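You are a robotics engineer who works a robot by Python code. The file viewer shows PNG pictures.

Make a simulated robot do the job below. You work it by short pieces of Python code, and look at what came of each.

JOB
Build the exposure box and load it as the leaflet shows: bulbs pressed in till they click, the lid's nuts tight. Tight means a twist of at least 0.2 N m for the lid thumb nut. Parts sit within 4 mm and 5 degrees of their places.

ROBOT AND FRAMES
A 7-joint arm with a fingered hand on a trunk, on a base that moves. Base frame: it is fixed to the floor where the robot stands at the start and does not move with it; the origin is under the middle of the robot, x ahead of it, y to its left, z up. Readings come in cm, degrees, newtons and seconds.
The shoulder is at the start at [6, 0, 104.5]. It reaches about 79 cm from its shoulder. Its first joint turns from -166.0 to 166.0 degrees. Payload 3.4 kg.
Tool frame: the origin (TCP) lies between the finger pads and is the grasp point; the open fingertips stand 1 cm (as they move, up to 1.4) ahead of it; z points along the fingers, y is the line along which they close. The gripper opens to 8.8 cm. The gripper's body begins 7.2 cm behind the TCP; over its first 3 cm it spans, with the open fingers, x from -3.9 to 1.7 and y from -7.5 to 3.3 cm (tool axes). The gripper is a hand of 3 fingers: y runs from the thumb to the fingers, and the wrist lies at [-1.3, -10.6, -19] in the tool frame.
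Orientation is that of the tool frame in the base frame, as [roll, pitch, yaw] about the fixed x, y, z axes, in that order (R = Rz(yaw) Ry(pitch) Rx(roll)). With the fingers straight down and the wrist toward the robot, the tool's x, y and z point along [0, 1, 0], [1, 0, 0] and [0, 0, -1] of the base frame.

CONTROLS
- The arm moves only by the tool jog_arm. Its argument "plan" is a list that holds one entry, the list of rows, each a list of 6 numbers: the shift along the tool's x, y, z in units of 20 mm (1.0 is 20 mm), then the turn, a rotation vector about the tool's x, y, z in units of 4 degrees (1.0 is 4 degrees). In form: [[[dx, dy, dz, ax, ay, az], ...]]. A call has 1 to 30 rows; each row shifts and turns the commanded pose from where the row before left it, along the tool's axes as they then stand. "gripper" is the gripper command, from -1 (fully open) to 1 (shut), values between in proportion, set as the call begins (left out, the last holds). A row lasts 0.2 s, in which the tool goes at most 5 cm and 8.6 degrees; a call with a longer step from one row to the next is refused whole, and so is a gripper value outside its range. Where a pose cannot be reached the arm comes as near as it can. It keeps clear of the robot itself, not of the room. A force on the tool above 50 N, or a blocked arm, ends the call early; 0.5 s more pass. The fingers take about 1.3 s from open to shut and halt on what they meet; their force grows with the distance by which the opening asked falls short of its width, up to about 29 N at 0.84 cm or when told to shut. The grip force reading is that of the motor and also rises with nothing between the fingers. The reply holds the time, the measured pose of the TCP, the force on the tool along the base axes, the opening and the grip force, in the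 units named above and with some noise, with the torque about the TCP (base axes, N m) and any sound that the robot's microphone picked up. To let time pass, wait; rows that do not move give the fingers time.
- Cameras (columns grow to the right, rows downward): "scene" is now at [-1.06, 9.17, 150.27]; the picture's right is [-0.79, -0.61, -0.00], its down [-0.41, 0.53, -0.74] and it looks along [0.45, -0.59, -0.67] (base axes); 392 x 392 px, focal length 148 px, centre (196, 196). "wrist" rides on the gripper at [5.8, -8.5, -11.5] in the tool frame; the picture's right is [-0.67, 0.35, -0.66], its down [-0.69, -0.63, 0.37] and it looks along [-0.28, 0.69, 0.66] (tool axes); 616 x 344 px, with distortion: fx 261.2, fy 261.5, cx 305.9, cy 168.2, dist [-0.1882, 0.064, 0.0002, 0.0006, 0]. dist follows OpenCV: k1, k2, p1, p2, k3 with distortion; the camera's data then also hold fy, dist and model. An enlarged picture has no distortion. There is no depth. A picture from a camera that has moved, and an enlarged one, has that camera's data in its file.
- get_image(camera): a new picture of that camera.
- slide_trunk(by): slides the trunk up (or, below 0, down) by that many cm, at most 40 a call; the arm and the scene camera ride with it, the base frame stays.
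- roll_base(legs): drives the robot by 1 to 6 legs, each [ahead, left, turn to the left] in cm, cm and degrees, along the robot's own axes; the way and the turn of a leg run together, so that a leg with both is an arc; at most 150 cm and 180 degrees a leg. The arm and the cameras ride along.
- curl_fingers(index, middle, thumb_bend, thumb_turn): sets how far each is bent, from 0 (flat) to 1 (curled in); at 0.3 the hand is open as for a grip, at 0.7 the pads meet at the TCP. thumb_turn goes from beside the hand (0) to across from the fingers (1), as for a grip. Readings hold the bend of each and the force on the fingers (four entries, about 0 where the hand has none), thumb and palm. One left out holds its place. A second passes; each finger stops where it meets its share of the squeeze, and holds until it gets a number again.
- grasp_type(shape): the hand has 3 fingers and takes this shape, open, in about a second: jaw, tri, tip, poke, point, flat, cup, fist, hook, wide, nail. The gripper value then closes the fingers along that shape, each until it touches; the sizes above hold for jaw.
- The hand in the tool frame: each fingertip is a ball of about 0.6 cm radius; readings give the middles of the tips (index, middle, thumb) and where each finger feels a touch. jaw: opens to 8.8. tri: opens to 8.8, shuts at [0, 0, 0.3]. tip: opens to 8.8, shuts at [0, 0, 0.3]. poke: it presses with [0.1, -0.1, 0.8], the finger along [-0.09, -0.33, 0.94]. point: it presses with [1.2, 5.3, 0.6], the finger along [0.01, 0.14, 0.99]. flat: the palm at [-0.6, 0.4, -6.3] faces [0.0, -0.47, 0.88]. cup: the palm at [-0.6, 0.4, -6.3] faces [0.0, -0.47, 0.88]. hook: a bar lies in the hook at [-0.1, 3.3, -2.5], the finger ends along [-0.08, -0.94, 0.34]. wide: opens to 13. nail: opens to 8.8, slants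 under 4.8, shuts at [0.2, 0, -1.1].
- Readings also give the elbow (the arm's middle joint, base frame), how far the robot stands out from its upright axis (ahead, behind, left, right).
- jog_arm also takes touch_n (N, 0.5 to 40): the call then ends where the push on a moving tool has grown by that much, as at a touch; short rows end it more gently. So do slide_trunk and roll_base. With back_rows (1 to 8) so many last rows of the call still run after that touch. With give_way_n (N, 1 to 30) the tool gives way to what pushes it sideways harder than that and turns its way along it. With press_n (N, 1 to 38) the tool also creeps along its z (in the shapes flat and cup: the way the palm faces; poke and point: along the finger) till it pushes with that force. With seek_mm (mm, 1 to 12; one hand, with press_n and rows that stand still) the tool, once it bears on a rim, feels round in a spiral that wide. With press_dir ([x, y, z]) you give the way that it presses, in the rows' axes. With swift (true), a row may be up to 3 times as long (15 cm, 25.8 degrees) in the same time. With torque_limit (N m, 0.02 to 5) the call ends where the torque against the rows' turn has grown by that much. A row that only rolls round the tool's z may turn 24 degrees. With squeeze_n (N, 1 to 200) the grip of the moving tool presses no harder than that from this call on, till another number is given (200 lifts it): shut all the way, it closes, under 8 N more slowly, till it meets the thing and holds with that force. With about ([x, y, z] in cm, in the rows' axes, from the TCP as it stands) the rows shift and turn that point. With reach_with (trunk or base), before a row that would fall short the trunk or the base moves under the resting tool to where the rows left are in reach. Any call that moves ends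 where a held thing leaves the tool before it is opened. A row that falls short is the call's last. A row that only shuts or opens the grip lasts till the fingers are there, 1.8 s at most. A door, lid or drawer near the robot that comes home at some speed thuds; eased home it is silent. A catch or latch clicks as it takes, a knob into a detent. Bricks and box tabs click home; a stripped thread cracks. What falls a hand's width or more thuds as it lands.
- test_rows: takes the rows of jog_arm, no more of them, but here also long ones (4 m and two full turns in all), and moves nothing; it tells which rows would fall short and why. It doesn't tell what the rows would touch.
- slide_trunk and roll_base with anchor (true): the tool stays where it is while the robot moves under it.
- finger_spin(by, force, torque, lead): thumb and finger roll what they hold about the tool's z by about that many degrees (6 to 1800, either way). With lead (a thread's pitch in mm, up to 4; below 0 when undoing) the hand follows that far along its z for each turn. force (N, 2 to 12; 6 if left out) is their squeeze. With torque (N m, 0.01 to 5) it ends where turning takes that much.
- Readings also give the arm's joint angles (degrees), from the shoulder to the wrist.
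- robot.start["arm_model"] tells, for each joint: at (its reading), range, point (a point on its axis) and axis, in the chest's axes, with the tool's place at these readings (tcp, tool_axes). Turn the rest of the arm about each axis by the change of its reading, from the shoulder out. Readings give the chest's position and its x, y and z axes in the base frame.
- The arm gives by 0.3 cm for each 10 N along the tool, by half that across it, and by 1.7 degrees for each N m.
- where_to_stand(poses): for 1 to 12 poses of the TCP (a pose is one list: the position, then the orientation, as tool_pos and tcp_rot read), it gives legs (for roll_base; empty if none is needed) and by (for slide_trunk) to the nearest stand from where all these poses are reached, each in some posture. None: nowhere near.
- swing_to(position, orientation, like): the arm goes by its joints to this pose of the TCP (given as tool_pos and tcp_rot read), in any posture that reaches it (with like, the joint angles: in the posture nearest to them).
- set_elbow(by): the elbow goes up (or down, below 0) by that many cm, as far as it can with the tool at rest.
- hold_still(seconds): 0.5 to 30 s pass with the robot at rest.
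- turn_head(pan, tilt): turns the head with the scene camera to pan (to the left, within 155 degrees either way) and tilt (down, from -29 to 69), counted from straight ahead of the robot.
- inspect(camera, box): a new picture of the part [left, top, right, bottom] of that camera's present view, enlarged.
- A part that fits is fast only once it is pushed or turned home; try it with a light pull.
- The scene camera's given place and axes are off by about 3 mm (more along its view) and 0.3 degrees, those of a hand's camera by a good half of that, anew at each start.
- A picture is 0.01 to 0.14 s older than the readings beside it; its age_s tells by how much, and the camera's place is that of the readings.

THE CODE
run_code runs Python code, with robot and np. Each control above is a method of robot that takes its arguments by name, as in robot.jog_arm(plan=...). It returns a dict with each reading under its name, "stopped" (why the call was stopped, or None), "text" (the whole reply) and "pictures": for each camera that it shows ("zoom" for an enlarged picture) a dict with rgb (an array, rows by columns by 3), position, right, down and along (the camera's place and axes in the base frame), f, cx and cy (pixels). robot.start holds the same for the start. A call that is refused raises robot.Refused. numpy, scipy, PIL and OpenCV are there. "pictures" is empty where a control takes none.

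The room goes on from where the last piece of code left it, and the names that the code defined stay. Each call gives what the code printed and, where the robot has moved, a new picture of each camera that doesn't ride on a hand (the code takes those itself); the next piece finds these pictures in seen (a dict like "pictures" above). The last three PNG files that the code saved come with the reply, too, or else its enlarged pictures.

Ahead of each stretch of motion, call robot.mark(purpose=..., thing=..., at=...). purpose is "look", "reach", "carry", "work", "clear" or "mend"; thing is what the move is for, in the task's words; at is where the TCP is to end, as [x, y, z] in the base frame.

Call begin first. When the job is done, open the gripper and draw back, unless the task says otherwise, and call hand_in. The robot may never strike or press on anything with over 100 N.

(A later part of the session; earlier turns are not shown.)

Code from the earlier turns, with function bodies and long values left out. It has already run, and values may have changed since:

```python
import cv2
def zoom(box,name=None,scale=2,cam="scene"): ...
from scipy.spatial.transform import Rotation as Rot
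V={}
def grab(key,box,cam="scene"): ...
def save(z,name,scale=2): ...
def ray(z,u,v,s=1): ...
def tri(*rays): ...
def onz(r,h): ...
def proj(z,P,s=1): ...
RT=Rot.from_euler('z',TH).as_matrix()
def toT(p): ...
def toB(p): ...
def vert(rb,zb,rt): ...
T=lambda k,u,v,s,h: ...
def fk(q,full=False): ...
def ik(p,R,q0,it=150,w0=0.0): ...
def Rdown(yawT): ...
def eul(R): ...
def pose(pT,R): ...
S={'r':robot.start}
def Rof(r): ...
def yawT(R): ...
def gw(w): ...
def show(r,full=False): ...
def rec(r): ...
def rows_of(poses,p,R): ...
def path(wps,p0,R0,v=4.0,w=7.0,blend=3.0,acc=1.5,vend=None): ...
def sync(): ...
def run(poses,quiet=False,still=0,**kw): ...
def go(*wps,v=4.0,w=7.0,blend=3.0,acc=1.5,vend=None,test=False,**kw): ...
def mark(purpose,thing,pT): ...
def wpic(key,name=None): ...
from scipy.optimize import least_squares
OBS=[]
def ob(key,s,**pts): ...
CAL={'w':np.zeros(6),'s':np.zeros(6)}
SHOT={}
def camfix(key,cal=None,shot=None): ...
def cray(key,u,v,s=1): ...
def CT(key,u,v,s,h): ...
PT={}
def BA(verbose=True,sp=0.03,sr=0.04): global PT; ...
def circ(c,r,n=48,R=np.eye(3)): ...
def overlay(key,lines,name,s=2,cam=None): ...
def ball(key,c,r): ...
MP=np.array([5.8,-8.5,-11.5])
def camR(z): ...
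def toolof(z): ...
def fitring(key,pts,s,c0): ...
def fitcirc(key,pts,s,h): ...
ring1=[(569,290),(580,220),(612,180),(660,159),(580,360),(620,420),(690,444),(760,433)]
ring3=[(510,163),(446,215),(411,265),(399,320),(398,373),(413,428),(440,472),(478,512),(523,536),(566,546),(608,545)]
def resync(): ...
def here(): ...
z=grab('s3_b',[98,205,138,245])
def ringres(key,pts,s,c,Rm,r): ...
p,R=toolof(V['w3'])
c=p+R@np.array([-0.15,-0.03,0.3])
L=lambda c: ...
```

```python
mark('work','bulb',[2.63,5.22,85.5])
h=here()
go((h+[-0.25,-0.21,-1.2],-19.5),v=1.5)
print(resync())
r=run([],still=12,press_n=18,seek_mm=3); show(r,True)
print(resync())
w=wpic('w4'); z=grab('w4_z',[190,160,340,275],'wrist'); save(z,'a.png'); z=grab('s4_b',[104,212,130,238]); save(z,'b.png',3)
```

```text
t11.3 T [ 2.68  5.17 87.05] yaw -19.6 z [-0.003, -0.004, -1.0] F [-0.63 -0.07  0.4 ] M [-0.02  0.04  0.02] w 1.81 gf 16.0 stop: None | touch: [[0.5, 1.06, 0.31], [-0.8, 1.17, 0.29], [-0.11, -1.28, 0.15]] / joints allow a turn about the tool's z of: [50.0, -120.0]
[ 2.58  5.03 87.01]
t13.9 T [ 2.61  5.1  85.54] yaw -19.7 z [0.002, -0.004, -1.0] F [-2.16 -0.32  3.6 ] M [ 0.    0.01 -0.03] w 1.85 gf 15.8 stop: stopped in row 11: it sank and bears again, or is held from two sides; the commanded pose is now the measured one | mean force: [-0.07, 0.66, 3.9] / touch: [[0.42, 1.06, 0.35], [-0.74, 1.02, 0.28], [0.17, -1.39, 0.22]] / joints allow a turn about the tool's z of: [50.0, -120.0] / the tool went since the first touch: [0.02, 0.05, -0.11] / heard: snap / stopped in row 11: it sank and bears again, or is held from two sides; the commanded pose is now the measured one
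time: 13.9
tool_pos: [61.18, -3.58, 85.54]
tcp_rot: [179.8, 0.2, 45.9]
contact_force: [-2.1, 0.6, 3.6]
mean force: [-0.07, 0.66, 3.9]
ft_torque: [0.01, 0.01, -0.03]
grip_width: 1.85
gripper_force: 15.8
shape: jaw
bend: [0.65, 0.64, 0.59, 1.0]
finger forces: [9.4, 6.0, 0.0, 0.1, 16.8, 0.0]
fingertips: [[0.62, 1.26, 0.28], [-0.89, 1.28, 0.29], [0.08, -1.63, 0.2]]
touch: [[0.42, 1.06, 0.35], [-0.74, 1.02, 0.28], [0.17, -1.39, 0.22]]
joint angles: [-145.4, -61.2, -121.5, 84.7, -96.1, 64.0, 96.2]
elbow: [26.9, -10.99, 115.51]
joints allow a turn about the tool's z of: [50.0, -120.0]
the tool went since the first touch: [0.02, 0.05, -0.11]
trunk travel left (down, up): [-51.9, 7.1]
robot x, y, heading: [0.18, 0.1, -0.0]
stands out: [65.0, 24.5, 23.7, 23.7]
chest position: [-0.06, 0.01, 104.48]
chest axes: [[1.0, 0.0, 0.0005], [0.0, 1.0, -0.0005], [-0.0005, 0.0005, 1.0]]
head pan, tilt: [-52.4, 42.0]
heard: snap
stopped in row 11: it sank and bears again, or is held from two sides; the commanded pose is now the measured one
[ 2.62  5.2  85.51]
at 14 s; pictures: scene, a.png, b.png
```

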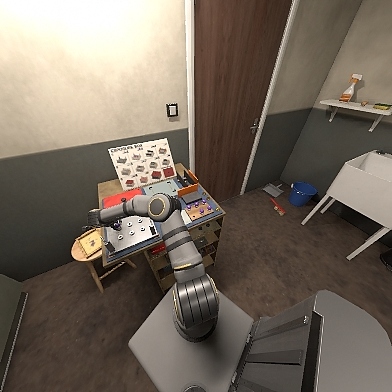

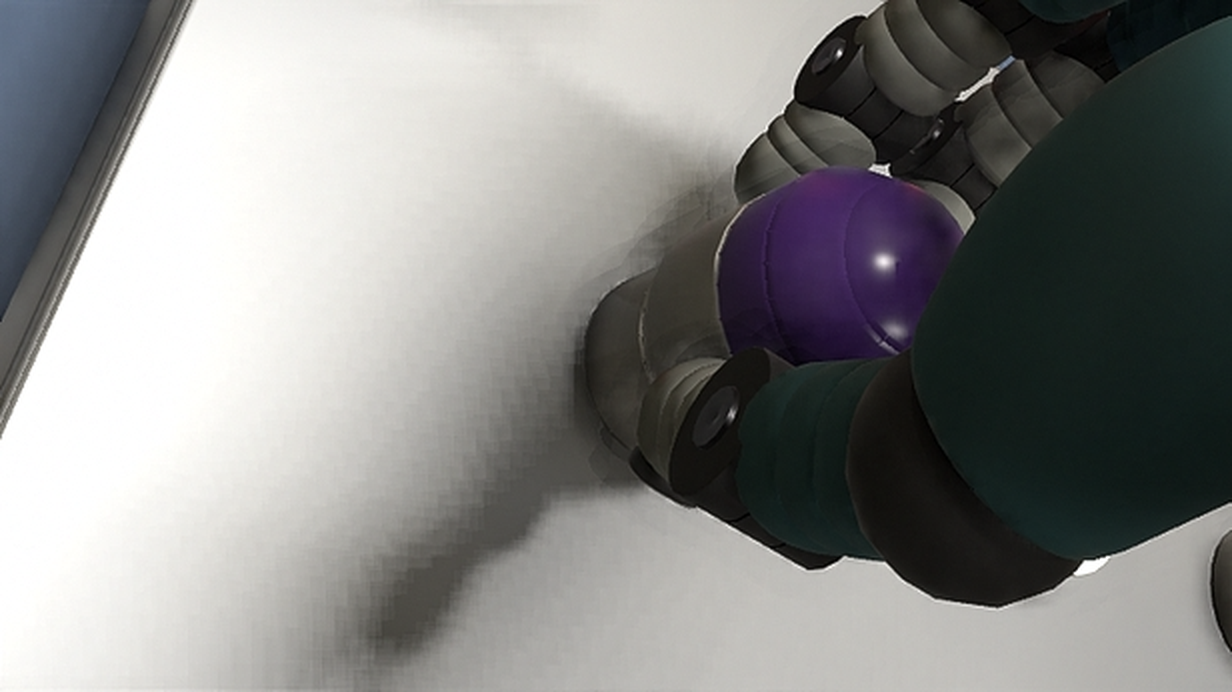

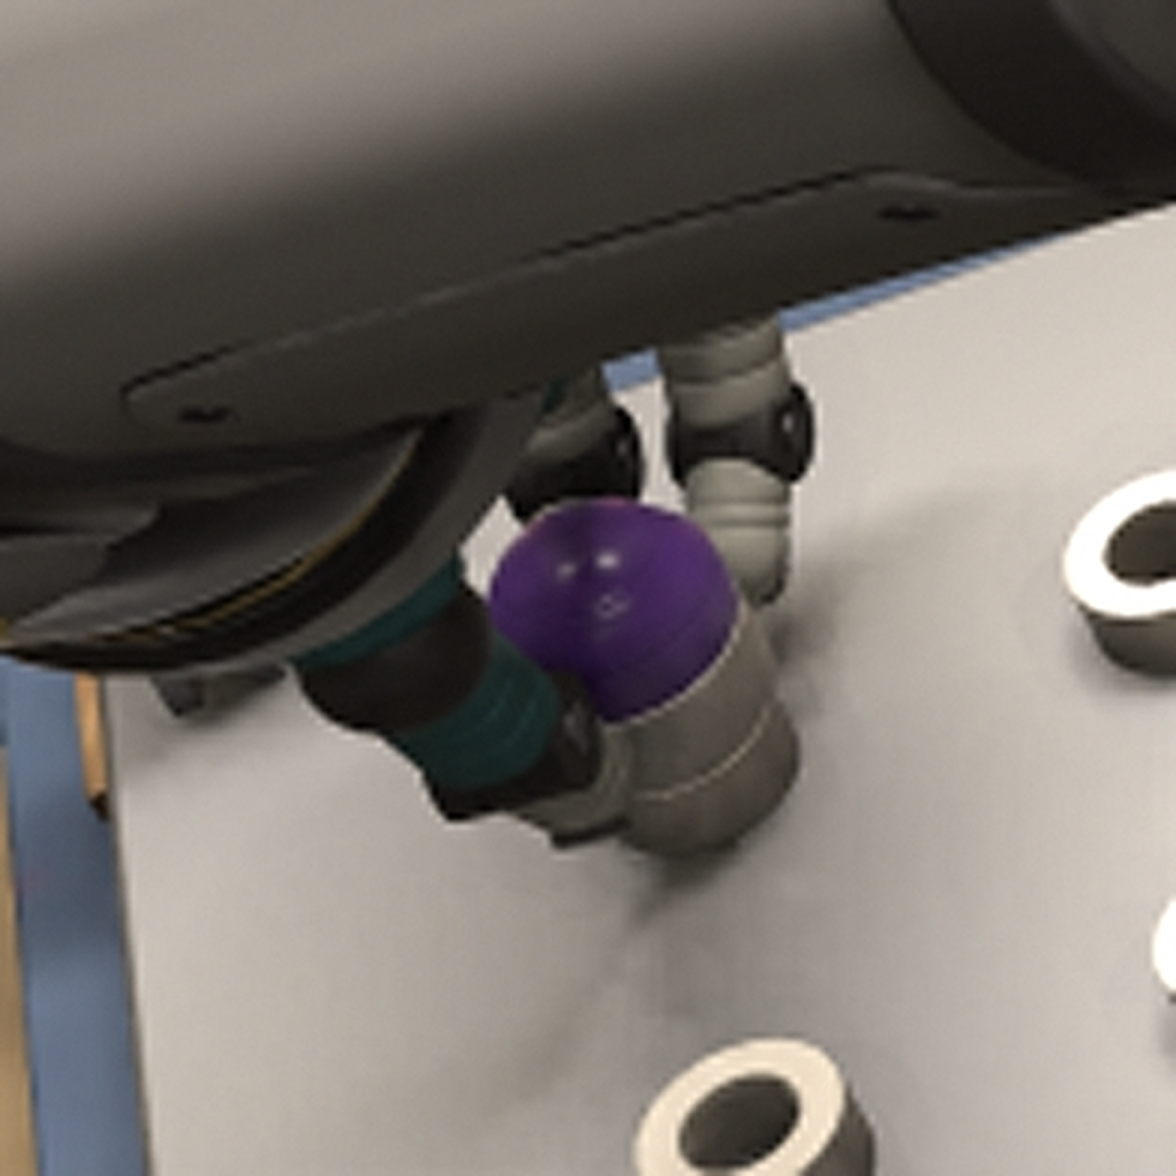

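```python
h=here(); R=S['R']
r=run([(toB(h+[0,0,0.08*i]),R) for i in range(1,5)],touch_n=6); print(r['mean force'] if 'mean force' in r else '', resync())
```

```text
t15.0 T [ 2.65  5.24 85.68] yaw -19.6 z [0.002, -0.004, -1.0] F [-2.23  0.08 -2.5 ] M [-0.03 -0.01  0.01] w 1.81 gf 15.7 stop: None | touch: [[0.55, 0.98, 0.29], [-0.79, 1.0, 0.27], [0.09, -1.48, 0.26]] / joints allow a turn about the tool's z of: [50.0, -120.0]
 [ 2.62  5.2  85.57]
at 15 s; pictures: scene
```

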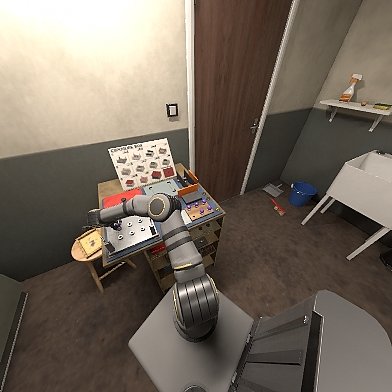

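```python
print('b1',fitcirc('w1_b1',ring3,2,83.45),fitcirc('w1_b1',ring1,2,84.95))
BL={'NL':[('w1_b1',625,322,2),('w0_bulbs',471,175,2),('s0_right',519,980,3)],
'NM':[('w0_bulbs',545,316,2),('s0_right',664,922,3)],
'NR':[('w1_bulbs',800,559,2),('w0_bulbs',619,459,2),('s0_right',802,867,3)],
'FL':[('w1_bulbs',610,112,2),('w0_bulbs',600,122,2),('s0_right',433,854,3)],
'FM':[('w0_bulbs',668,251,2),('s0_right',572,802,3)],
'FR':[('w0_bulbs',736,381,2),('s0_right',706,751,3)]}
for n,L in BL.items():
    p,e=tri(*[cray(*a) for a in L]); print(n,toT(p),e)
```

```text
b1 [ -7.66 -35.08   1.3 ] [ -7.62 -35.1    0.93]
NL [ -7.65 -35.06  84.08] 0.02
NM [ -7.72 -40.45  84.2 ] 0.01
NR [ -7.71 -45.84  84.19] 0.02
FL [ -1.37 -35.03  84.22] 0.02
FM [ -1.28 -40.42  84.15] 0.01
FR [ -1.26 -45.83  84.15] 0.0
at 15 s; pictures: none, as the robot has not moved
```

```python
BP={'NL':(-7.68,-35.06),'NM':(-7.69,-40.45),'NR':(-7.69,-45.84),'FL':(-1.34,-35.05),'FM':(-1.31,-40.44),'FR':(-1.29,-45.83)}
def tcp_for(pT,R,off):
    R=Rdown(R) if np.isscalar(R) else R
    return np.asarray(pT,float)-RT.T@R@np.asarray(off,float)
def purple(key):
    im=V[key]['rgb'].astype(int); m=(im[...,2]>im[...,1]+25)&(im[...,0]>im[...,1]+10)
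    m[:, :330]=False; m[200:]=False; m[:,490:]=False
    n,lab,st,ce=cv2.connectedComponentsWithStats(m.astype(np.uint8)); i=1+np.argmax(st[1:,4]); return st[i],ce[i]
print(purple('w3_z'))
NW=[5]
def newkey(): NW[0]+=1; return 'w%d'%NW[0]
def fetch_bulb(b,yaw):
    h=here(); y0=yawT(S['R'])
    mark('clear','bulb',h+[0,0,5])
    run([],still=1,gripper=gw(4.2),quiet=True)
    g=tcp_for([*BP[b],83.6],yaw,[-0.16,-0.03,0])
    mark('reach','bulb',g)
    r=go(([h[0],h[1],90.8],y0),([-0.6,-11,91.3],(2*y0+yaw)/3),([-0.6,-20,91],(y0+yaw)/2),([g[0],g[1]+1,89.5],yaw),([g[0],g[1],86.6],yaw),blend=2.0)
    assert not r['stopped']
    print(resync(),r['joint angles'])
    r=go((g,yaw),v=2); assert not r['stopped']
    print('err',resync()-g)
    r=run([],still=1,gripper=1,squeeze_n=16); assert 1.5<r['grip_width']<2.3
def carry_bulb(s,yaw):
    h=here(); y0=yawT(S['R'])
    g=tcp_for([*PT[s][:2],85.5],yaw,[-0.12,-0.04,0])
    mark('carry','bulb',g)
    r=go(([h[0],h[1],90.3],y0),([-0.6,-20,91.5],(y0+yaw)/2),([-0.6,-11,91.5],(y0+2*yaw)/3),([g[0],g[1],91],yaw),([g[0],g[1],88.2],yaw),blend=2.0)
    assert not r['stopped']
    print(resync(),r['joint angles'])
    k=newkey(); wpic(k); z=grab(k+'_z',[190,160,340,275],'wrist'); save(z,'a.png'); print(purple(k+'_z'))
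    return g
def press_bulb(g,yaw):
    mark('work','bulb',g)
    r=go(([g[0],g[1],86.8],yaw),v=1.5); print('err',resync()-g)
    r=run([],still=12,press_n=18,seek_mm=3); print(resync())
    assert 'snap' in r['text']
    h=here(); R=S['R']
    r=run([(toB(h+[0,0,0.1*i]),R) for i in range(1,5)],touch_n=7); print('pull rose',resync()-h)
fetch_bulb('FL',-5)
g=carry_bulb('B1',25)
```

```text
(array([ 362,   84,  118,   95, 7714], dtype=int32), array([420.3, 128.4]))
t20.6 T [ -1.2  -34.71  86.59] yaw -5.3 z [-0.0, -0.002, -1.0] F [ 1.41 -0.46  0.1 ] M [ 0.    0.   -0.03] w 4.16 gf 0.1 stop: None | joints allow a turn about the tool's z of: [140.0, -90.0]
[ -1.21 -34.76  86.7 ] [-77.1, -61.9, -110.3, 98.5, -79.4, 33.3, 25.6]
t21.7 T [ -1.25 -34.97  83.67] yaw -4.8 z [0.002, 0.002, -1.0] F [ 0.26 -0.32 -0.2 ] M [0.   0.01 0.  ] w 4.16 gf 0.0 stop: None | joints allow a turn about the tool's z of: [140.0, -80.0]
err [-0.   -0.13 -0.06]
t23.2 T [ -1.25 -34.96  83.65] yaw -4.8 z [0.002, -0.0, -1.0] F [-0.41 -0.3   1.4 ] M [-0.01  0.    0.  ] w 2.15 gf 11.4 stop: None | mean force: [0.09, 0.02, 0.13] / touch: [[0.24, 1.13, 0.33], [-0.83, 1.05, 0.28], [-0.02, -1.34, 0.27]] / joints allow a turn about the tool's z of: [140.0, -80.0]
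t27.4 T [-3.74  5.23 88.34] yaw 25.2 z [0.003, 0.005, -1.0] F [-0.49  0.11 -0.7 ] M [ 0.    0.01 -0.04] w 1.9 gf 11.2 stop: None | touch: [[0.35, 1.1, 0.29], [-0.85, 1.04, 0.37], [-0.08, -1.28, 0.2]] / joints allow a turn about the tool's z of: [120.0, -120.0]
[-3.66  5.29 88.32] [-121.1, -52.7, -109.1, 108.7, -91.7, 36.9, 57.9]
(array([ 366,   88,  116,   94, 5573], dtype=int32), array([426.5 , 133.98]))
at 27 s; pictures: scene, a.png
```

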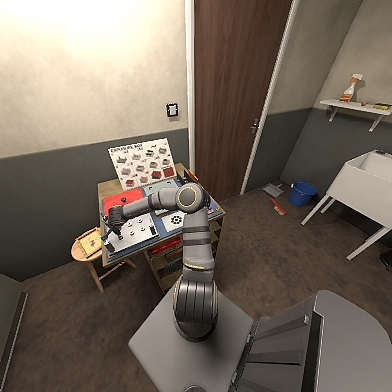

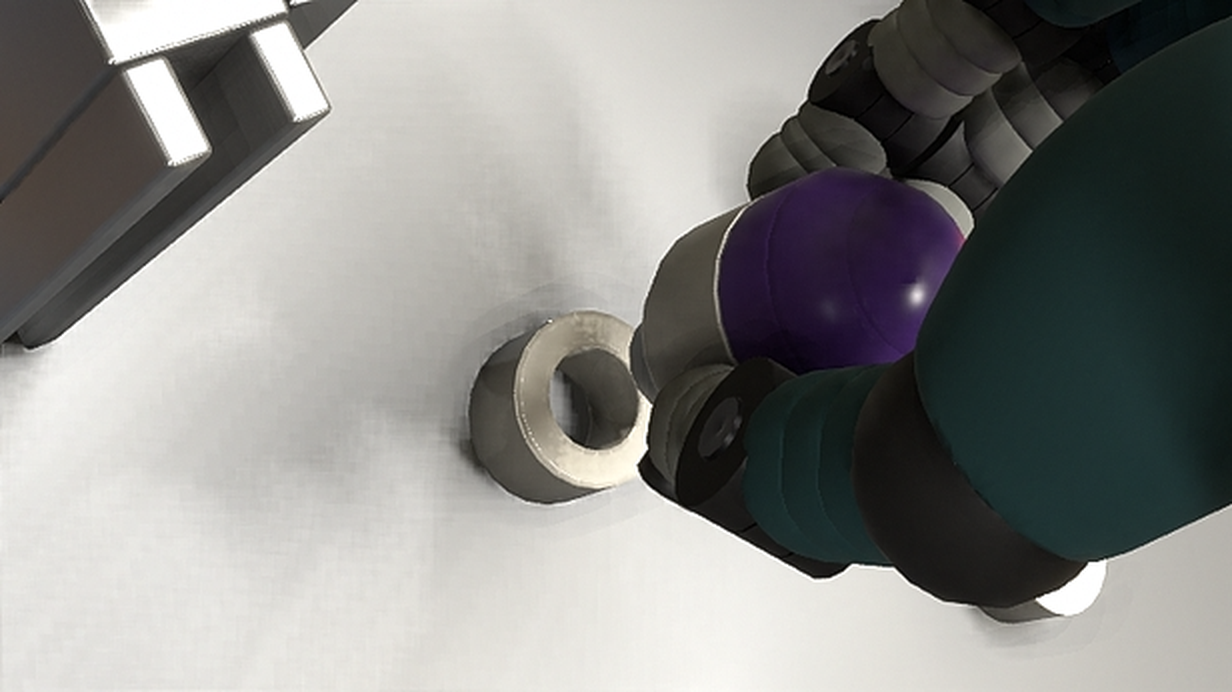

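```python
z=grab('w6_post',[120,0,420,230],'wrist'); save(z,'b.png')
press_bulb(g,25)
fetch_bulb('NM',-10)
g=carry_bulb('A2',0)
```

```text
t28.3 T [-3.77  5.19 86.85] yaw 25.2 z [-0.001, -0.002, -1.0] F [-0.07  0.41  0.1 ] M [-0.04  0.01  0.03] w 1.9 gf 10.9 stop: None | touch: [[0.3, 1.09, 0.32], [-0.86, 1.1, 0.39], [-0.12, -1.41, 0.18]] / joints allow a turn about the tool's z of: [120.0, -120.0]
err [-0.06 -0.19  1.31]
t31.2 T [-3.69  5.27 85.46] yaw 25.3 z [0.005, 0.002, -1.0] F [-3.2  -1.89  5.  ] M [-0.05 -0.01  0.03] w 1.98 gf 15.6 stop: stopped in row 12: it sank and bears again, or is held from two sides; the commanded pose is now the measured one | mean force: [-0.22, 0.57, 5.59] / touch: [[0.33, 0.98, 0.22], [-0.85, 0.97, 0.21], [-0.08, -1.39, 0.17]] / joints allow a turn about the tool's z of: [120.0, -120.0] / the tool went since the first touch: [0.04, 0.09, -0.19] / heard: snap / stopped in row 12: it sank and bears again, or is held from two sides; the commanded pose is now the measured one
[-3.68  5.29 85.53]
t32.3 T [-3.74  5.4  85.51] yaw 25.3 z [0.002, -0.001, -1.0] F [-2.72 -0.79 -2.2 ] M [-0.01  0.02 -0.05] w 1.91 gf 16.2 stop: None | touch: [[0.32, 1.04, 0.22], [-0.79, 0.99, 0.29], [-0.14, -1.39, 0.25]] / joints allow a turn about the tool's z of: [120.0, -120.0]
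pull rose [ 0.04 -0.01  0.04]
t37.7 T [ -7.6  -40.31  86.89] yaw -9.7 z [-0.0, -0.002, -1.0] F [-0.14 -0.17  0.  ] M [-0.   -0.01  0.01] w 4.1 gf 0.1 stop: None | joints allow a turn about the tool's z of: [160.0, -110.0]
[ -7.59 -40.38  86.88] [-62.1, -59.4, -108.2, 106.1, -77.1, 30.9, 21.3]
t38.8 T [ -7.59 -40.16  83.53] yaw -10.1 z [0.002, 0.003, -1.0] F [-0.7  -0.64 -0.2 ] M [-0.01 -0.02  0.01] w 4.1 gf 0.1 stop: None | joints allow a turn about the tool's z of: [0.0, -110.0]
err [ 0.    0.11 -0.16]
t40.3 T [ -7.6  -40.17  83.52] yaw -10.1 z [0.002, 0.003, -1.0] F [ 0.12 -0.5   0.1 ] M [-0.03  0.01 -0.01] w 1.8 gf 11.4 stop: None | mean force: [0.2, 0.09, 0.15] / touch: [[0.31, 1.13, 0.29], [-0.85, 1.06, 0.36], [-0.17, -1.34, 0.22]] / joints allow a turn about the tool's z of: [0.0, -110.0]
t44.0 T [ 2.65 -0.11 88.29] yaw -0.0 z [-0.003, 0.0, -1.0] F [-0.19 -0.31 -0.5 ] M [ 0.01 -0.04  0.02] w 1.72 gf 11.3 stop: None | touch: [[0.25, 0.98, 0.33], [-0.78, 1.04, 0.33], [-0.11, -1.25, 0.35]] / joints allow a turn about the tool's z of: [90.0, -110.0]
[ 2.56 -0.31 88.3 ] [-127.3, -53.7, -116.9, 96.4, -92.2, 46.6, 73.8]
(array([ 377,   93,   92,   83, 5321], dtype=int32), array([423.93, 130.94]))
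at 44 s; pictures: scene, b.png, a.png
```

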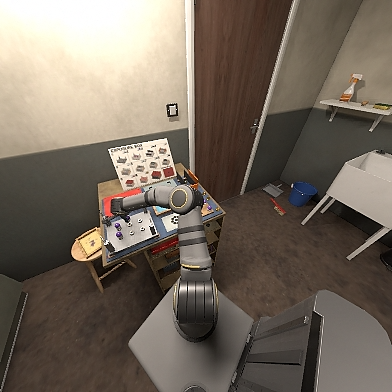

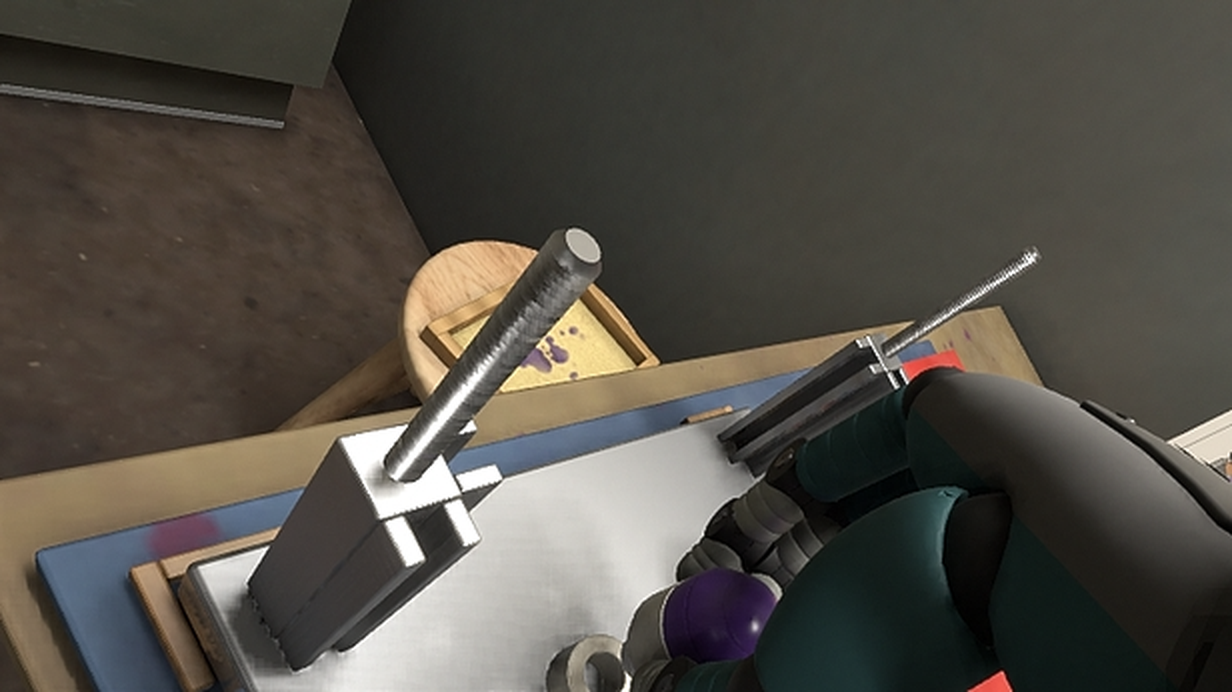

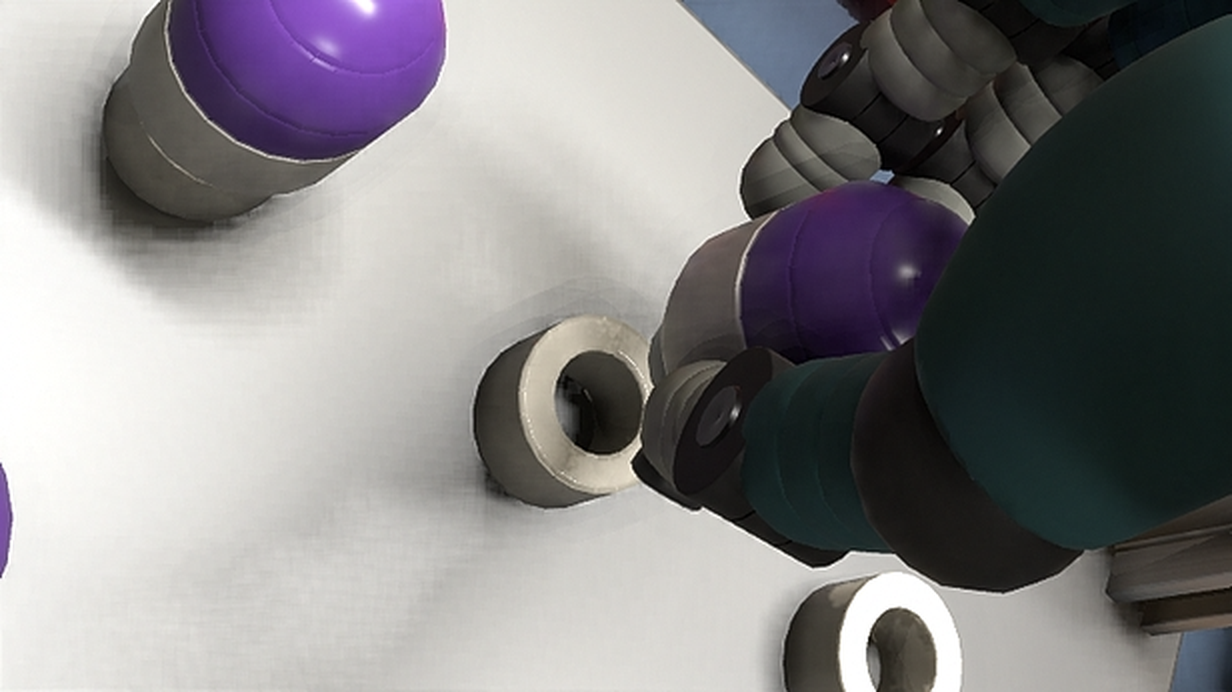

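```python
def bulb_in_hand(k,zg):
    key=k+'_z'; im=V[key]['rgb'].astype(float); p,R=toolof(V[k])
    m=(im[...,2]>1.35*im[...,1]+6)
    pts=[]
    for v in range(108,172,4):
        xs=np.where(m[v,340:420])[0]
        if len(xs): pts.append((340+xs[0]-1.0,v+0.5))
    zt=zg-83.45
    def f(x): return ringres(key,pts,1,p+R@np.array([x[0],x[1],zt]),R,1.3)
    o=least_squares(f,[-0.15,0],loss='soft_l1',f_scale=0.02); return o.x,np.std(o.fun)
print(bulb_in_hand('w3',83.65),bulb_in_hand('w6',83.54),bulb_in_hand('w7',83.44))
```

```text
(array([-0.25,  0.2 ]), np.float64(0.014037281890380992)) (array([-0.28,  0.01]), np.float64(0.022084212388168233)) (array([-0.49,  0.04]), np.float64(0.017474255669916186))
at 44 s; pictures: none, as the robot has not moved
```

```python
ob('w6_post',2,rodNL=(583,246),rodFL=(1035,254)); ob('s0_base',3,rodNL=(77,592)); ob('s3_b',3,rodNL=(84,935)); ob('w6_z',2,B1=(594,399)); ob('w7_z',2,A2=(599,402))
g=tcp_for([*PT['A2'][:2],85.4],0,[-0.35,-0.09,0])
press_bulb(g,0)
fetch_bulb('FM',-10); zg=here()[2]
g=carry_bulb('B2',0); print(bulb_in_hand('w%d'%NW[0],zg))
```

```text
t45.8 T [ 2.81 -0.09 86.71] yaw -0.0 z [-0.003, 0.0, -1.0] F [ 0.62 -0.16  1.4 ] M [-0.02  0.    0.02] w 1.72 gf 11.4 stop: None | touch: [[0.28, 0.97, 0.28], [-0.75, 1.12, 0.37], [-0.13, -1.29, 0.29]] / joints allow a turn about the tool's z of: [90.0, -110.0]
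err [ 0.16 -0.09  1.23]
t49.8 T [ 2.71 -0.09 85.2 ] yaw -0.1 z [-0.012, -0.014, -1.0] F [-3.28 -0.28  7.1 ] M [-0.05  0.03 -0.01] w 1.82 gf 15.8 stop: stopped in row 12: it sank and bears again, or is held from two sides; the commanded pose is now the measured one | mean force: [-0.47, 0.42, 5.95] / touch: [[0.27, 0.77, 0.22], [-0.91, 1.0, 0.27], [-0.04, -1.41, 0.31]] / joints allow a turn about the tool's z of: [80.0, -110.0] / the tool went since the first touch: [-0.06, 0.1, -1.26] / heard: snap / stopped in row 12: it sank and bears again, or is held from two sides; the commanded pose is now the measured one
[ 2.67 -0.07 85.13]
t51.0 T [ 2.67 -0.05 85.4 ] yaw -0.0 z [-0.012, -0.014, -1.0] F [-3.54 -0.18 -0.5 ] M [ 0.01 -0.05 -0.01] w 1.7 gf 16.7 stop: None | touch: [[0.37, 0.93, 0.34], [-0.79, 1.08, 0.3], [-0.15, -1.35, 0.3]] / joints allow a turn about the tool's z of: [80.0, -110.0]
pull rose [-0.02  0.02  0.13]
t56.0 T [ -0.99 -40.27  86.78] yaw -9.9 z [-0.001, 0.002, -1.0] F [ 0.05  0.13 -0.1 ] M [-0.02  0.05  0.  ] w 4.19 gf 0.0 stop: None | joints allow a turn about the tool's z of: [120.0, -70.0]
[ -1.18 -40.27  86.79] [-76.5, -63.8, -111.9, 90.6, -74.1, 34.4, 18.9]
t57.3 T [ -1.28 -40.41  83.71] yaw -9.8 z [0.007, -0.001, -1.0] F [0.27 0.12 0.8 ] M [ 0.   -0.01  0.03] w 4.19 gf 0.2 stop: None | joints allow a turn about the tool's z of: [120.0, -70.0]
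err [ 0.11 -0.21 -0.1 ]
t59.1 T [ -1.26 -40.38  83.7 ] yaw -9.8 z [0.007, -0.001, -1.0] F [0.09 0.04 0.6 ] M [-0.02 -0.02  0.02] w 1.82 gf 16.0 stop: None | mean force: [0.11, -0.23, -0.02] / touch: [[0.48, 1.05, 0.33], [-0.66, 1.07, 0.32], [-0.04, -1.37, 0.19]] / joints allow a turn about the tool's z of: [120.0, -70.0]
t62.6 T [-3.6  -0.07 88.16] yaw 0.2 z [0.003, 0.0, -1.0] F [-0.81 -0.15 -0.3 ] M [0.   0.   0.01] w 1.82 gf 16.1 stop: None | touch: [[0.39, 1.13, 0.34], [-0.63, 1.01, 0.2], [-0.05, -1.27, 0.16]] / joints allow a turn about the tool's z of: [120.0, -160.0]
[-3.49 -0.22 88.27] [-121.2, -43.8, -114.1, 113.4, -95.0, 44.0, 86.2]
(array([ 369,   80,  110,  100, 6824], dtype=int32), array([422.06, 124.77]))
(array([-0.2 ,  0.08]), np.float64(0.013907318591652314))
at 63 s; pictures: scene, a.png
```

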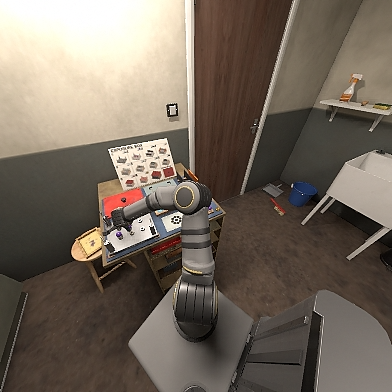

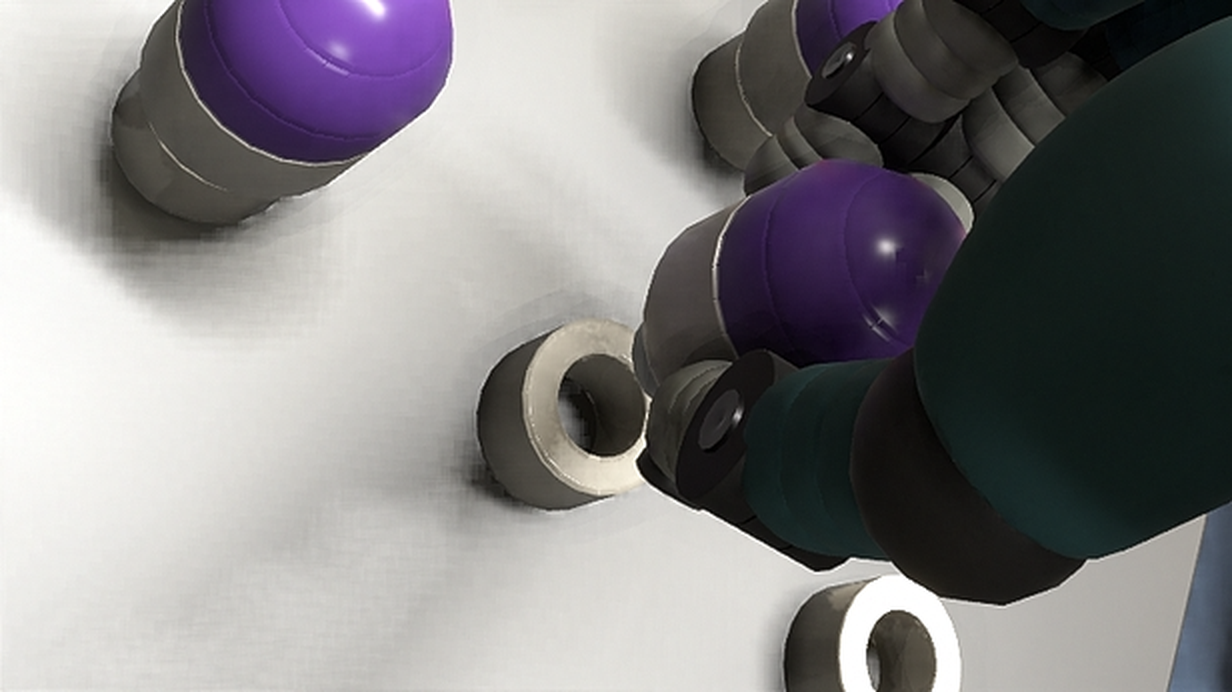

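```python
ob('w8_z',2,B2=(602,405))
for k,n,uv in [('w3_z','A1',(611,417)),('w6_z','B1',(594,399)),('w7_z','A2',(599,402)),('w8_z','B2',(602,405))]:
    z=camfix(k,None,{}); q=toT(onz(ray(z,*uv,2),83.95)); w=V[k.split('_')[0]]
    p,R=toolof(w); Rr=Rof(w['read'])
    print(k,'seen-model',q-PT[n],'cam-read',toT(p)-toT(w['read']['tool_pos']),'rot',Rot.from_matrix(R@Rr.T).as_rotvec(degrees=True)@RT)
BA()
for n in ['A1','A2','A3','B1','B2','B3','rodNL','rodFL','rodNR','rodFR']: print(n,PT[n])
```

```text
w3_z seen-model [-0.02  0.01  0.  ] cam-read [-0.05  0.07 -0.  ] rot [ 0.04  0.08 -0.26]
w6_z seen-model [0.05 0.01 0.  ] cam-read [ 0.07  0.05 -0.02] rot [-0.03  0.   -0.17]
w7_z seen-model [-0.1  -0.07  0.01] cam-read [-0.1  -0.2   0.01] rot [-0.02 -0.05 -0.16]
w8_z seen-model [ 0.1  -0.03  0.  ] cam-read [ 0.11 -0.14  0.11] rot [-0.04  0.03 -0.09]
wrist [-0.07  0.22 -0.25  0.02 -0.05  0.01] +- [0.13 0.09 0.14 0.06 0.06 0.05]
scene [-0.12 -0.11  0.42  0.03  0.17 -0.16] +- [0.15 0.17 0.16 0.09 0.09 0.07]
s0 [-0.    0.    0.01  0.02 -0.01 -0.01]
s3 [ 0.   -0.   -0.   -0.01  0.01  0.  ]
w0 [ 0.03 -0.    0.01 -0.01  0.02  0.03]
w1 [-0.01  0.04 -0.01 -0.03 -0.01 -0.01]
w2 [-0.02 -0.01 -0.    0.02 -0.02 -0.01]
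w3 [ 0.02 -0.01  0.    0.01  0.01  0.01]
w6 [-0.    0.01  0.    0.    0.01 -0.02]
w7 [ 0.01 -0.04  0.01  0.02  0.01  0.  ]
w8 [-0.03  0.03 -0.01 -0.02 -0.02  0.  ]
A1 [ 2.57  5.16 83.98]
A2 [ 2.55 -0.49 83.98]
A3 [ 2.58 -6.05 83.99]
B1 [-3.65  5.15 83.97]
B2 [-3.63 -0.44 83.98]
B3 [-3.62 -6.07 83.98]
rodNL [-9.11 10.05 95.28]
rodFL [ 7.94 10.09 95.27]
rodNR [ -9.12 -11.    95.28]
rodFR [  7.96 -10.96  95.28]
at 63 s; pictures: none, as the robot has not moved
```

```python
V['w0']['read']={k:v for k,v in robot.start.items() if k!='pictures'}
WK=[k for k in V if k[0]=='w' and '_' not in k and 'read' in V[k]]
MR=Rot.from_matrix([Rof(V[k]['read']).T@camR(V[k]) for k in WK]).mean().as_matrix()
D=np.array([Rof(V[k]['read']).T@(V[k]['position']-np.array(V[k]['read']['tool_pos'])) for k in WK]); print(D.mean(0),D.std(0))
print(np.array([Rot.from_matrix(MR.T@Rof(V[k]['read']).T@camR(V[k])).as_rotvec(degrees=True) for k in WK]).std(0))
def toolof(z,rd=None):
    rd=rd or z.get('read') or S['r']
    R=Rot.from_matrix([camR(z)@MR.T,Rof(rd)]).mean().as_matrix()
    return 0.3*(np.array(z['position'])-R@MP)+0.7*np.array(rd['tool_pos']),R
def camfix(key,cal=None,shot=None):
    z=V[key]; c=key[0]; k0=key.split('_')[0]
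    d=(cal or CAL)[c]+(shot if shot is not None else SHOT).get(k0,0)
    if '_R' not in z:
        if c=='w':
            p,R=toolof(V[k0]); z['_p'],z['_R']=p+R@MP,R@MR
        else: z['_p'],z['_R']=np.array(z['position']),camR(z)
    R=z['_R']; o=dict(z); o['position']=z['_p']+R@d[:3]; R=R@Rot.from_rotvec(d[3:],degrees=True).as_matrix()
    o['right'],o['down'],o['along']=R.T; return o
BA(sp=0.05,sr=0.05)
for n in ['A1','A2','A3','B1','B2','B3','rodNL','rodFL','rodNR','rodFR']: print(n,PT[n])
print(resync())
g=tcp_for([*PT['B2'][:2],85.5],0,[-0.1,-0.06,0])
press_bulb(g,0)
fetch_bulb('NR',-15); zg=here()[2]
g=carry_bulb('A3',-5); print(bulb_in_hand('w%d'%NW[0],zg))
```

```text
[  5.77  -8.5  -11.51] [0.09 0.08 0.05]
[0.08 0.04 0.06]
wrist [-0.02  0.27 -0.17  0.02 -0.11 -0.02] +- [0.13 0.11 0.14 0.07 0.07 0.07]
scene [-0.1  -0.14  0.57 -0.    0.15 -0.19] +- [0.17 0.17 0.17 0.09 0.1  0.08]
s0 [-0.01  0.    0.02  0.02 -0.01 -0.01]
s3 [ 0.   -0.01 -0.01 -0.02  0.01  0.  ]
w0 [ 0.02  0.    0.   -0.01  0.    0.02]
w1 [-0.01  0.03 -0.02 -0.01 -0.01 -0.01]
w2 [-0.03 -0.01 -0.01  0.02 -0.02 -0.01]
w3 [-0.04 -0.02 -0.02 -0.01 -0.02  0.03]
w6 [-0.04 -0.01  0.02  0.01  0.01 -0.02]
w7 [ 0.04 -0.    0.01  0.    0.01 -0.  ]
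w8 [ 0.06  0.02  0.01 -0.01  0.02 -0.01]
A1 [ 2.58  5.09 83.92]
A2 [ 2.62 -0.51 83.91]
A3 [ 2.6  -6.09 83.93]
B1 [-3.64  5.08 83.92]
B2 [-3.62 -0.5  83.92]
B3 [-3.6  -6.13 83.91]
rodNL [-9.08  9.98 95.22]
rodFL [ 7.93 10.02 95.21]
rodNR [ -9.06 -11.04  95.21]
rodFR [  7.98 -11.01  95.22]
[-3.56 -0.11 88.19]
t63.6 T [-3.73 -0.47 86.88] yaw -0.2 z [-0.003, 0.004, -1.0] F [-0.18  1.13 -0.4 ] M [-0.02 -0.02 -0.03] w 1.81 gf 16.1 stop: None | touch: [[0.43, 1.15, 0.33], [-0.75, 1.03, 0.32], [-0.02, -1.32, 0.23]] / joints allow a turn about the tool's z of: [130.0, -160.0]
err [-0.15 -0.06  1.38]
t66.2 T [-3.61 -0.33 85.59] yaw -0.3 z [0.003, -0.002, -1.0] F [-2.44 -0.67  3.7 ] M [ 0.    0.04 -0.01] w 1.81 gf 16.1 stop: stopped in row 11: it sank and bears again, or is held from two sides; the commanded pose is now the measured one | mean force: [0.25, -0.07, 3.71] / touch: [[0.38, 1.17, 0.28], [-0.73, 1.09, 0.26], [0.04, -1.33, 0.23]] / joints allow a turn about the tool's z of: [130.0, -30.0] / the tool went since the first touch: [0.02, 0.01, -0.1] / heard: snap / stopped in row 11: it sank and bears again, or is held from two sides; the commanded pose is now the measured one
[-3.61 -0.38 85.56]
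t67.2 T [-3.58 -0.35 85.56] yaw -0.3 z [0.002, -0.002, -1.0] F [-1.77  0.51 -2.9 ] M [-0.01  0.   -0.04] w 1.82 gf 15.2 stop: None | touch: [[0.38, 1.13, 0.35], [-0.69, 1.07, 0.31], [-0.03, -1.38, 0.19]] / joints allow a turn about the tool's z of: [130.0, -30.0]
pull rose [ 0.02 -0.   -0.04]
t72.6 T [ -7.47 -45.84  86.77] yaw -14.9 z [0.002, -0.0, -1.0] F [-0.91 -0.41  0.4 ] M [-0.01  0.03 -0.04] w 4.04 gf 0.0 stop: None | joints allow a turn about the tool's z of: [140.0, -80.0]
[ -7.46 -45.87  86.81] [-63.2, -61.4, -111.1, 97.1, -71.9, 31.8, 15.3]
t73.7 T [ -7.62 -45.56  83.62] yaw -14.9 z [0.002, -0.0, -1.0] F [ 0.56 -0.51  0.  ] M [0.   0.   0.01] w 4.04 gf 0.0 stop: None | joints allow a turn about the tool's z of: [140.0, -80.0]
err [0.02 0.12 0.01]
t75.4 T [ -7.63 -45.57  83.6 ] yaw -14.9 z [0.002, -0.0, -1.0] F [0.54 0.02 0.9 ] M [ 0.01 -0.    0.02] w 1.89 gf 14.9 stop: None | mean force: [-0.08, -0.19, 0.06] / touch: [[0.42, 1.16, 0.3], [-0.85, 1.14, 0.3], [-0.11, -1.18, 0.19]] / joints allow a turn about the tool's z of: [140.0, -80.0]
t78.9 T [ 2.77 -5.86 88.25] yaw -5.1 z [-0.001, 0.004, -1.0] F [ 0.31  0.03 -0.6 ] M [ 0.03  0.   -0.01] w 1.7 gf 16.4 stop: None | touch: [[0.39, 0.94, 0.29], [-0.91, 1.22, 0.28], [-0.12, -1.21, 0.23]] / joints allow a turn about the tool's z of: [100.0, -110.0]
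[ 2.76 -5.86 88.23] [-120.6, -49.6, -118.8, 99.9, -90.2, 43.2, 74.6]
(array([ 371,   89,  112,   87, 6583], dtype=int32), array([425.55, 130.04]))
(array([-0.52,  0.22]), np.float64(0.13272210389547295))
at 79 s; pictures: scene, a.png
```

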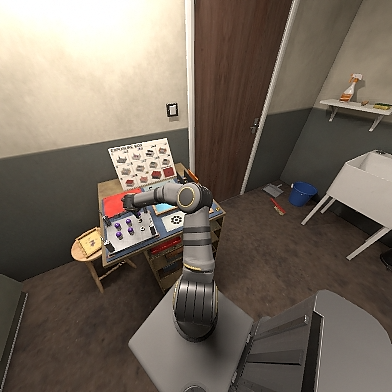

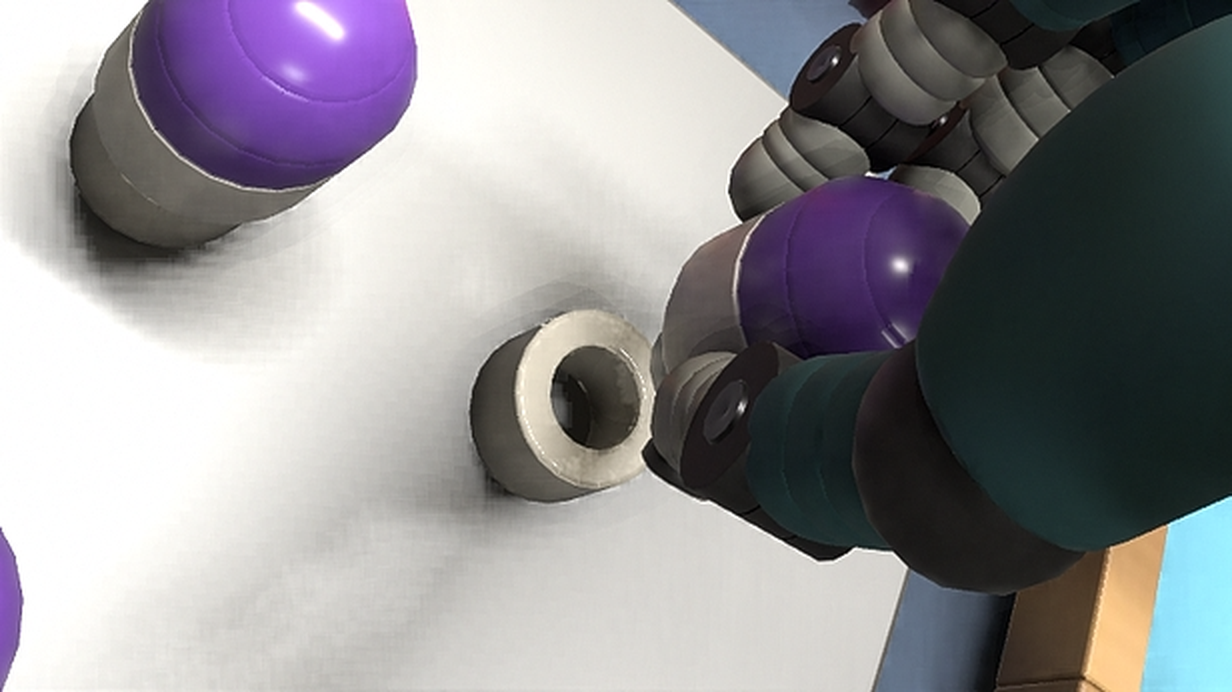

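```python
ob('w9_z',2,A3=(596,396)); z=grab('w9_post',[300,180,616,344],'wrist')
g=tcp_for([*PT['A3'][:2],85.5],-5,[-0.36,0.0,0])
press_bulb(g,-5)
fetch_bulb('FR',-15); zg=here()[2]
g=carry_bulb('B3',-10); print(bulb_in_hand('w%d'%NW[0],zg))
```

```text
t79.8 T [ 2.62 -5.84 86.81] yaw -5.0 z [0.005, -0.002, -1.0] F [-0.69  0.56  0.4 ] M [-0.01  0.02 -0.05] w 1.7 gf 15.2 stop: None | touch: [[0.39, 1.02, 0.28], [-0.87, 1.2, 0.32], [-0.17, -1.18, 0.19]] / joints allow a turn about the tool's z of: [100.0, -120.0]
err [-0.05 -0.09  1.3 ]
t83.3 T [ 2.65 -5.5  85.53] yaw -4.2 z [0.011, 0.001, -1.0] F [-2.3  -0.49  3.3 ] M [-0.    0.03  0.  ] w 1.74 gf 15.7 stop: stopped in row 12: it sank and bears again, or is held from two sides; the commanded pose is now the measured one | mean force: [1.05, 0.83, 6.47] / touch: [[0.27, 0.88, 0.27], [-0.77, 1.16, 0.21], [0.04, -1.28, 0.3]] / joints allow a turn about the tool's z of: [100.0, -120.0] / the tool went since the first touch: [0.13, 0.08, -0.2] / heard: snap / stopped in row 12: it sank and bears again, or is held from two sides; the commanded pose is now the measured one
[ 2.68 -5.54 85.46]
t84.4 T [ 2.53 -5.65 85.39] yaw -4.2 z [0.009, 0.001, -1.0] F [-2.85  1.45 -3.7 ] M [0.01 0.03 0.03] w 1.81 gf 15.9 stop: None | touch: [[0.32, 0.89, 0.17], [-0.71, 1.24, 0.25], [0.0, -1.26, 0.27]] / joints allow a turn about the tool's z of: [100.0, -120.0]
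pull rose [-0.11 -0.14 -0.06]
t89.9 T [ -1.19 -45.56  86.96] yaw -15.0 z [-0.0, 0.0, -1.0] F [ 0.79 -0.52  0.3 ] M [-0.02 -0.01 -0.01] w 4.17 gf 0.0 stop: None | joints allow a turn about the tool's z of: [110.0, -60.0]
[ -1.2  -45.62  86.93] [-77.0, -66.1, -113.4, 81.7, -70.4, 36.1, 14.0]
t91.1 T [ -1.08 -45.72  83.5 ] yaw -15.0 z [-0.0, 0.0, -1.0] F [ 0.46  0.21 -0.2 ] M [-0.05 -0.03 -0.03] w 4.17 gf 0.1 stop: None | joints allow a turn about the tool's z of: [110.0, -50.0]
err [ 0.18 -0.02 -0.08]
t92.7 T [ -1.11 -45.71  83.47] yaw -15.0 z [-0.0, 0.0, -1.0] F [ 0.12 -0.5  -1.1 ] M [-0.03  0.03 -0.02] w 1.78 gf 16.2 stop: None | mean force: [0.03, 0.0, -0.06] / touch: [[0.37, 1.08, 0.3], [-0.74, 1.12, 0.27], [-0.21, -1.32, 0.26]] / joints allow a turn about the tool's z of: [110.0, -50.0]
t96.9 T [-3.77 -5.99 88.17] yaw -10.1 z [-0.0, -0.002, -1.0] F [ 0.22 -0.01  0.2 ] M [-0.01  0.02  0.  ] w 1.79 gf 15.4 stop: None | touch: [[0.47, 0.99, 0.33], [-0.64, 1.03, 0.33], [-0.05, -1.26, 0.24]] / joints allow a turn about the tool's z of: [130.0, -170.0]
[-3.75 -6.04 88.15] [-115.3, -39.4, -115.8, 116.5, -93.5, 43.7, 91.7]
(array([ 370,   83,  111,   95, 7296], dtype=int32), array([424.76, 127.65]))
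(array([-0.39,  0.17]), np.float64(0.01197672092378892))
at 97 s; pictures: scene, a.png
```

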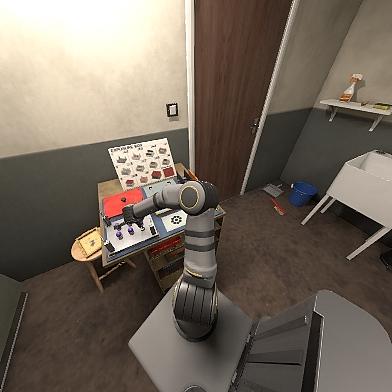

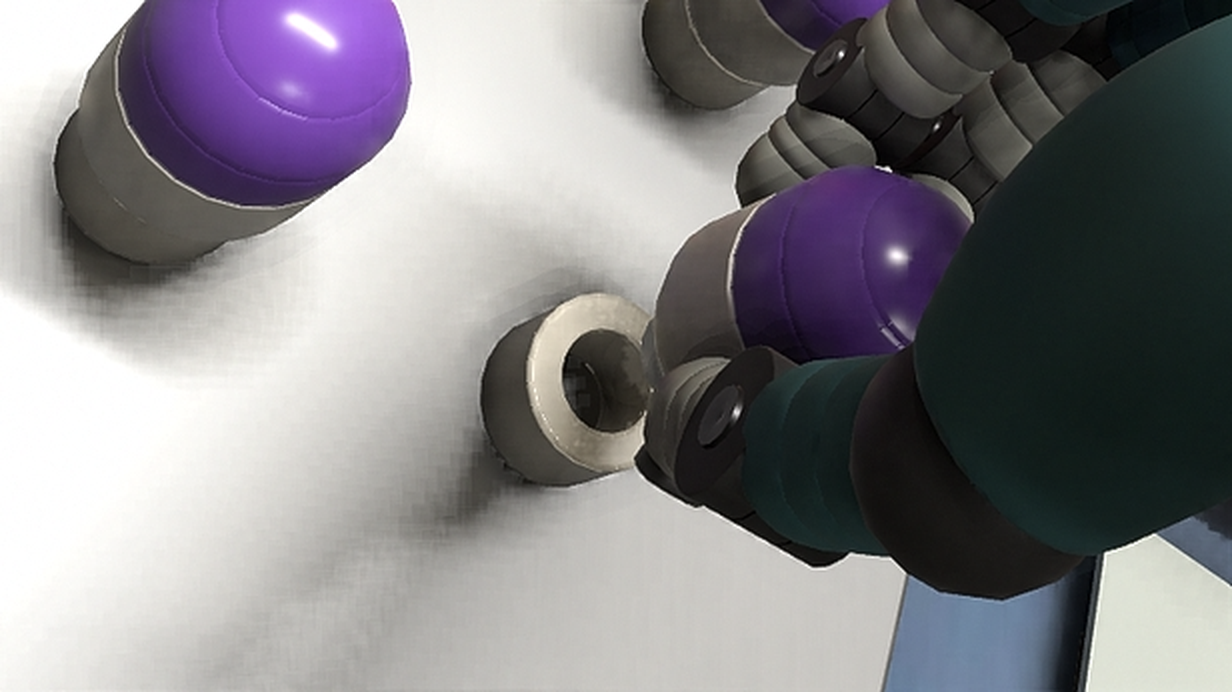

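```python
ob('w10_z',2,B3=(607,380)); save(V['w10'],'a.png'); z=grab('w10_post',[180,220,460,344],'wrist'); save(z,'b.png')
g=tcp_for([*PT['B3'][:2],85.4],-10,[-0.28,0.0,0])
press_bulb(g,-10)
z=grab('s10_box',[96,205,166,268]); save(z,'c.png',3)
```

```text
t97.8 T [-3.45 -5.87 86.83] yaw -10.1 z [-0.0, -0.002, -1.0] F [ 0.12 -0.27  0.7 ] M [-0.01  0.    0.01] w 1.79 gf 15.9 stop: None | touch: [[0.48, 1.0, 0.29], [-0.75, 1.02, 0.24], [-0.02, -1.29, 0.17]] / joints allow a turn about the tool's z of: [130.0, -170.0]
err [ 0.05 -0.03  1.44]
t101.0 T [-3.47 -5.89 85.45] yaw -9.5 z [0.001, -0.002, -1.0] F [-2.55 -1.16  4.5 ] M [ 0.    0.   -0.04] w 1.72 gf 15.3 stop: stopped in row 12: it sank and bears again, or is held from two sides; the commanded pose is now the measured one | mean force: [-1.1, -0.16, 5.05] / touch: [[0.42, 1.06, 0.31], [-0.81, 1.04, 0.29], [-0.01, -1.43, 0.32]] / joints allow a turn about the tool's z of: [130.0, -30.0] / the tool went since the first touch: [-0.03, -0.03, -0.12] / heard: snap / stopped in row 12: it sank and bears again, or is held from two sides; the commanded pose is now the measured one
[-3.48 -5.92 85.45]
t102.1 T [-3.47 -5.9  85.47] yaw -9.7 z [0.001, -0.002, -1.0] F [-1.72 -1.77 -2.3 ] M [-0.01 -0.02 -0.04] w 1.65 gf 16.0 stop: None | touch: [[0.35, 0.95, 0.3], [-0.74, 1.13, 0.32], [0.04, -1.42, 0.3]] / joints allow a turn about the tool's z of: [130.0, -30.0]
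pull rose [0.01 0.02 0.02]
at 102 s; pictures: scene, a.png, b.png, c.png
```

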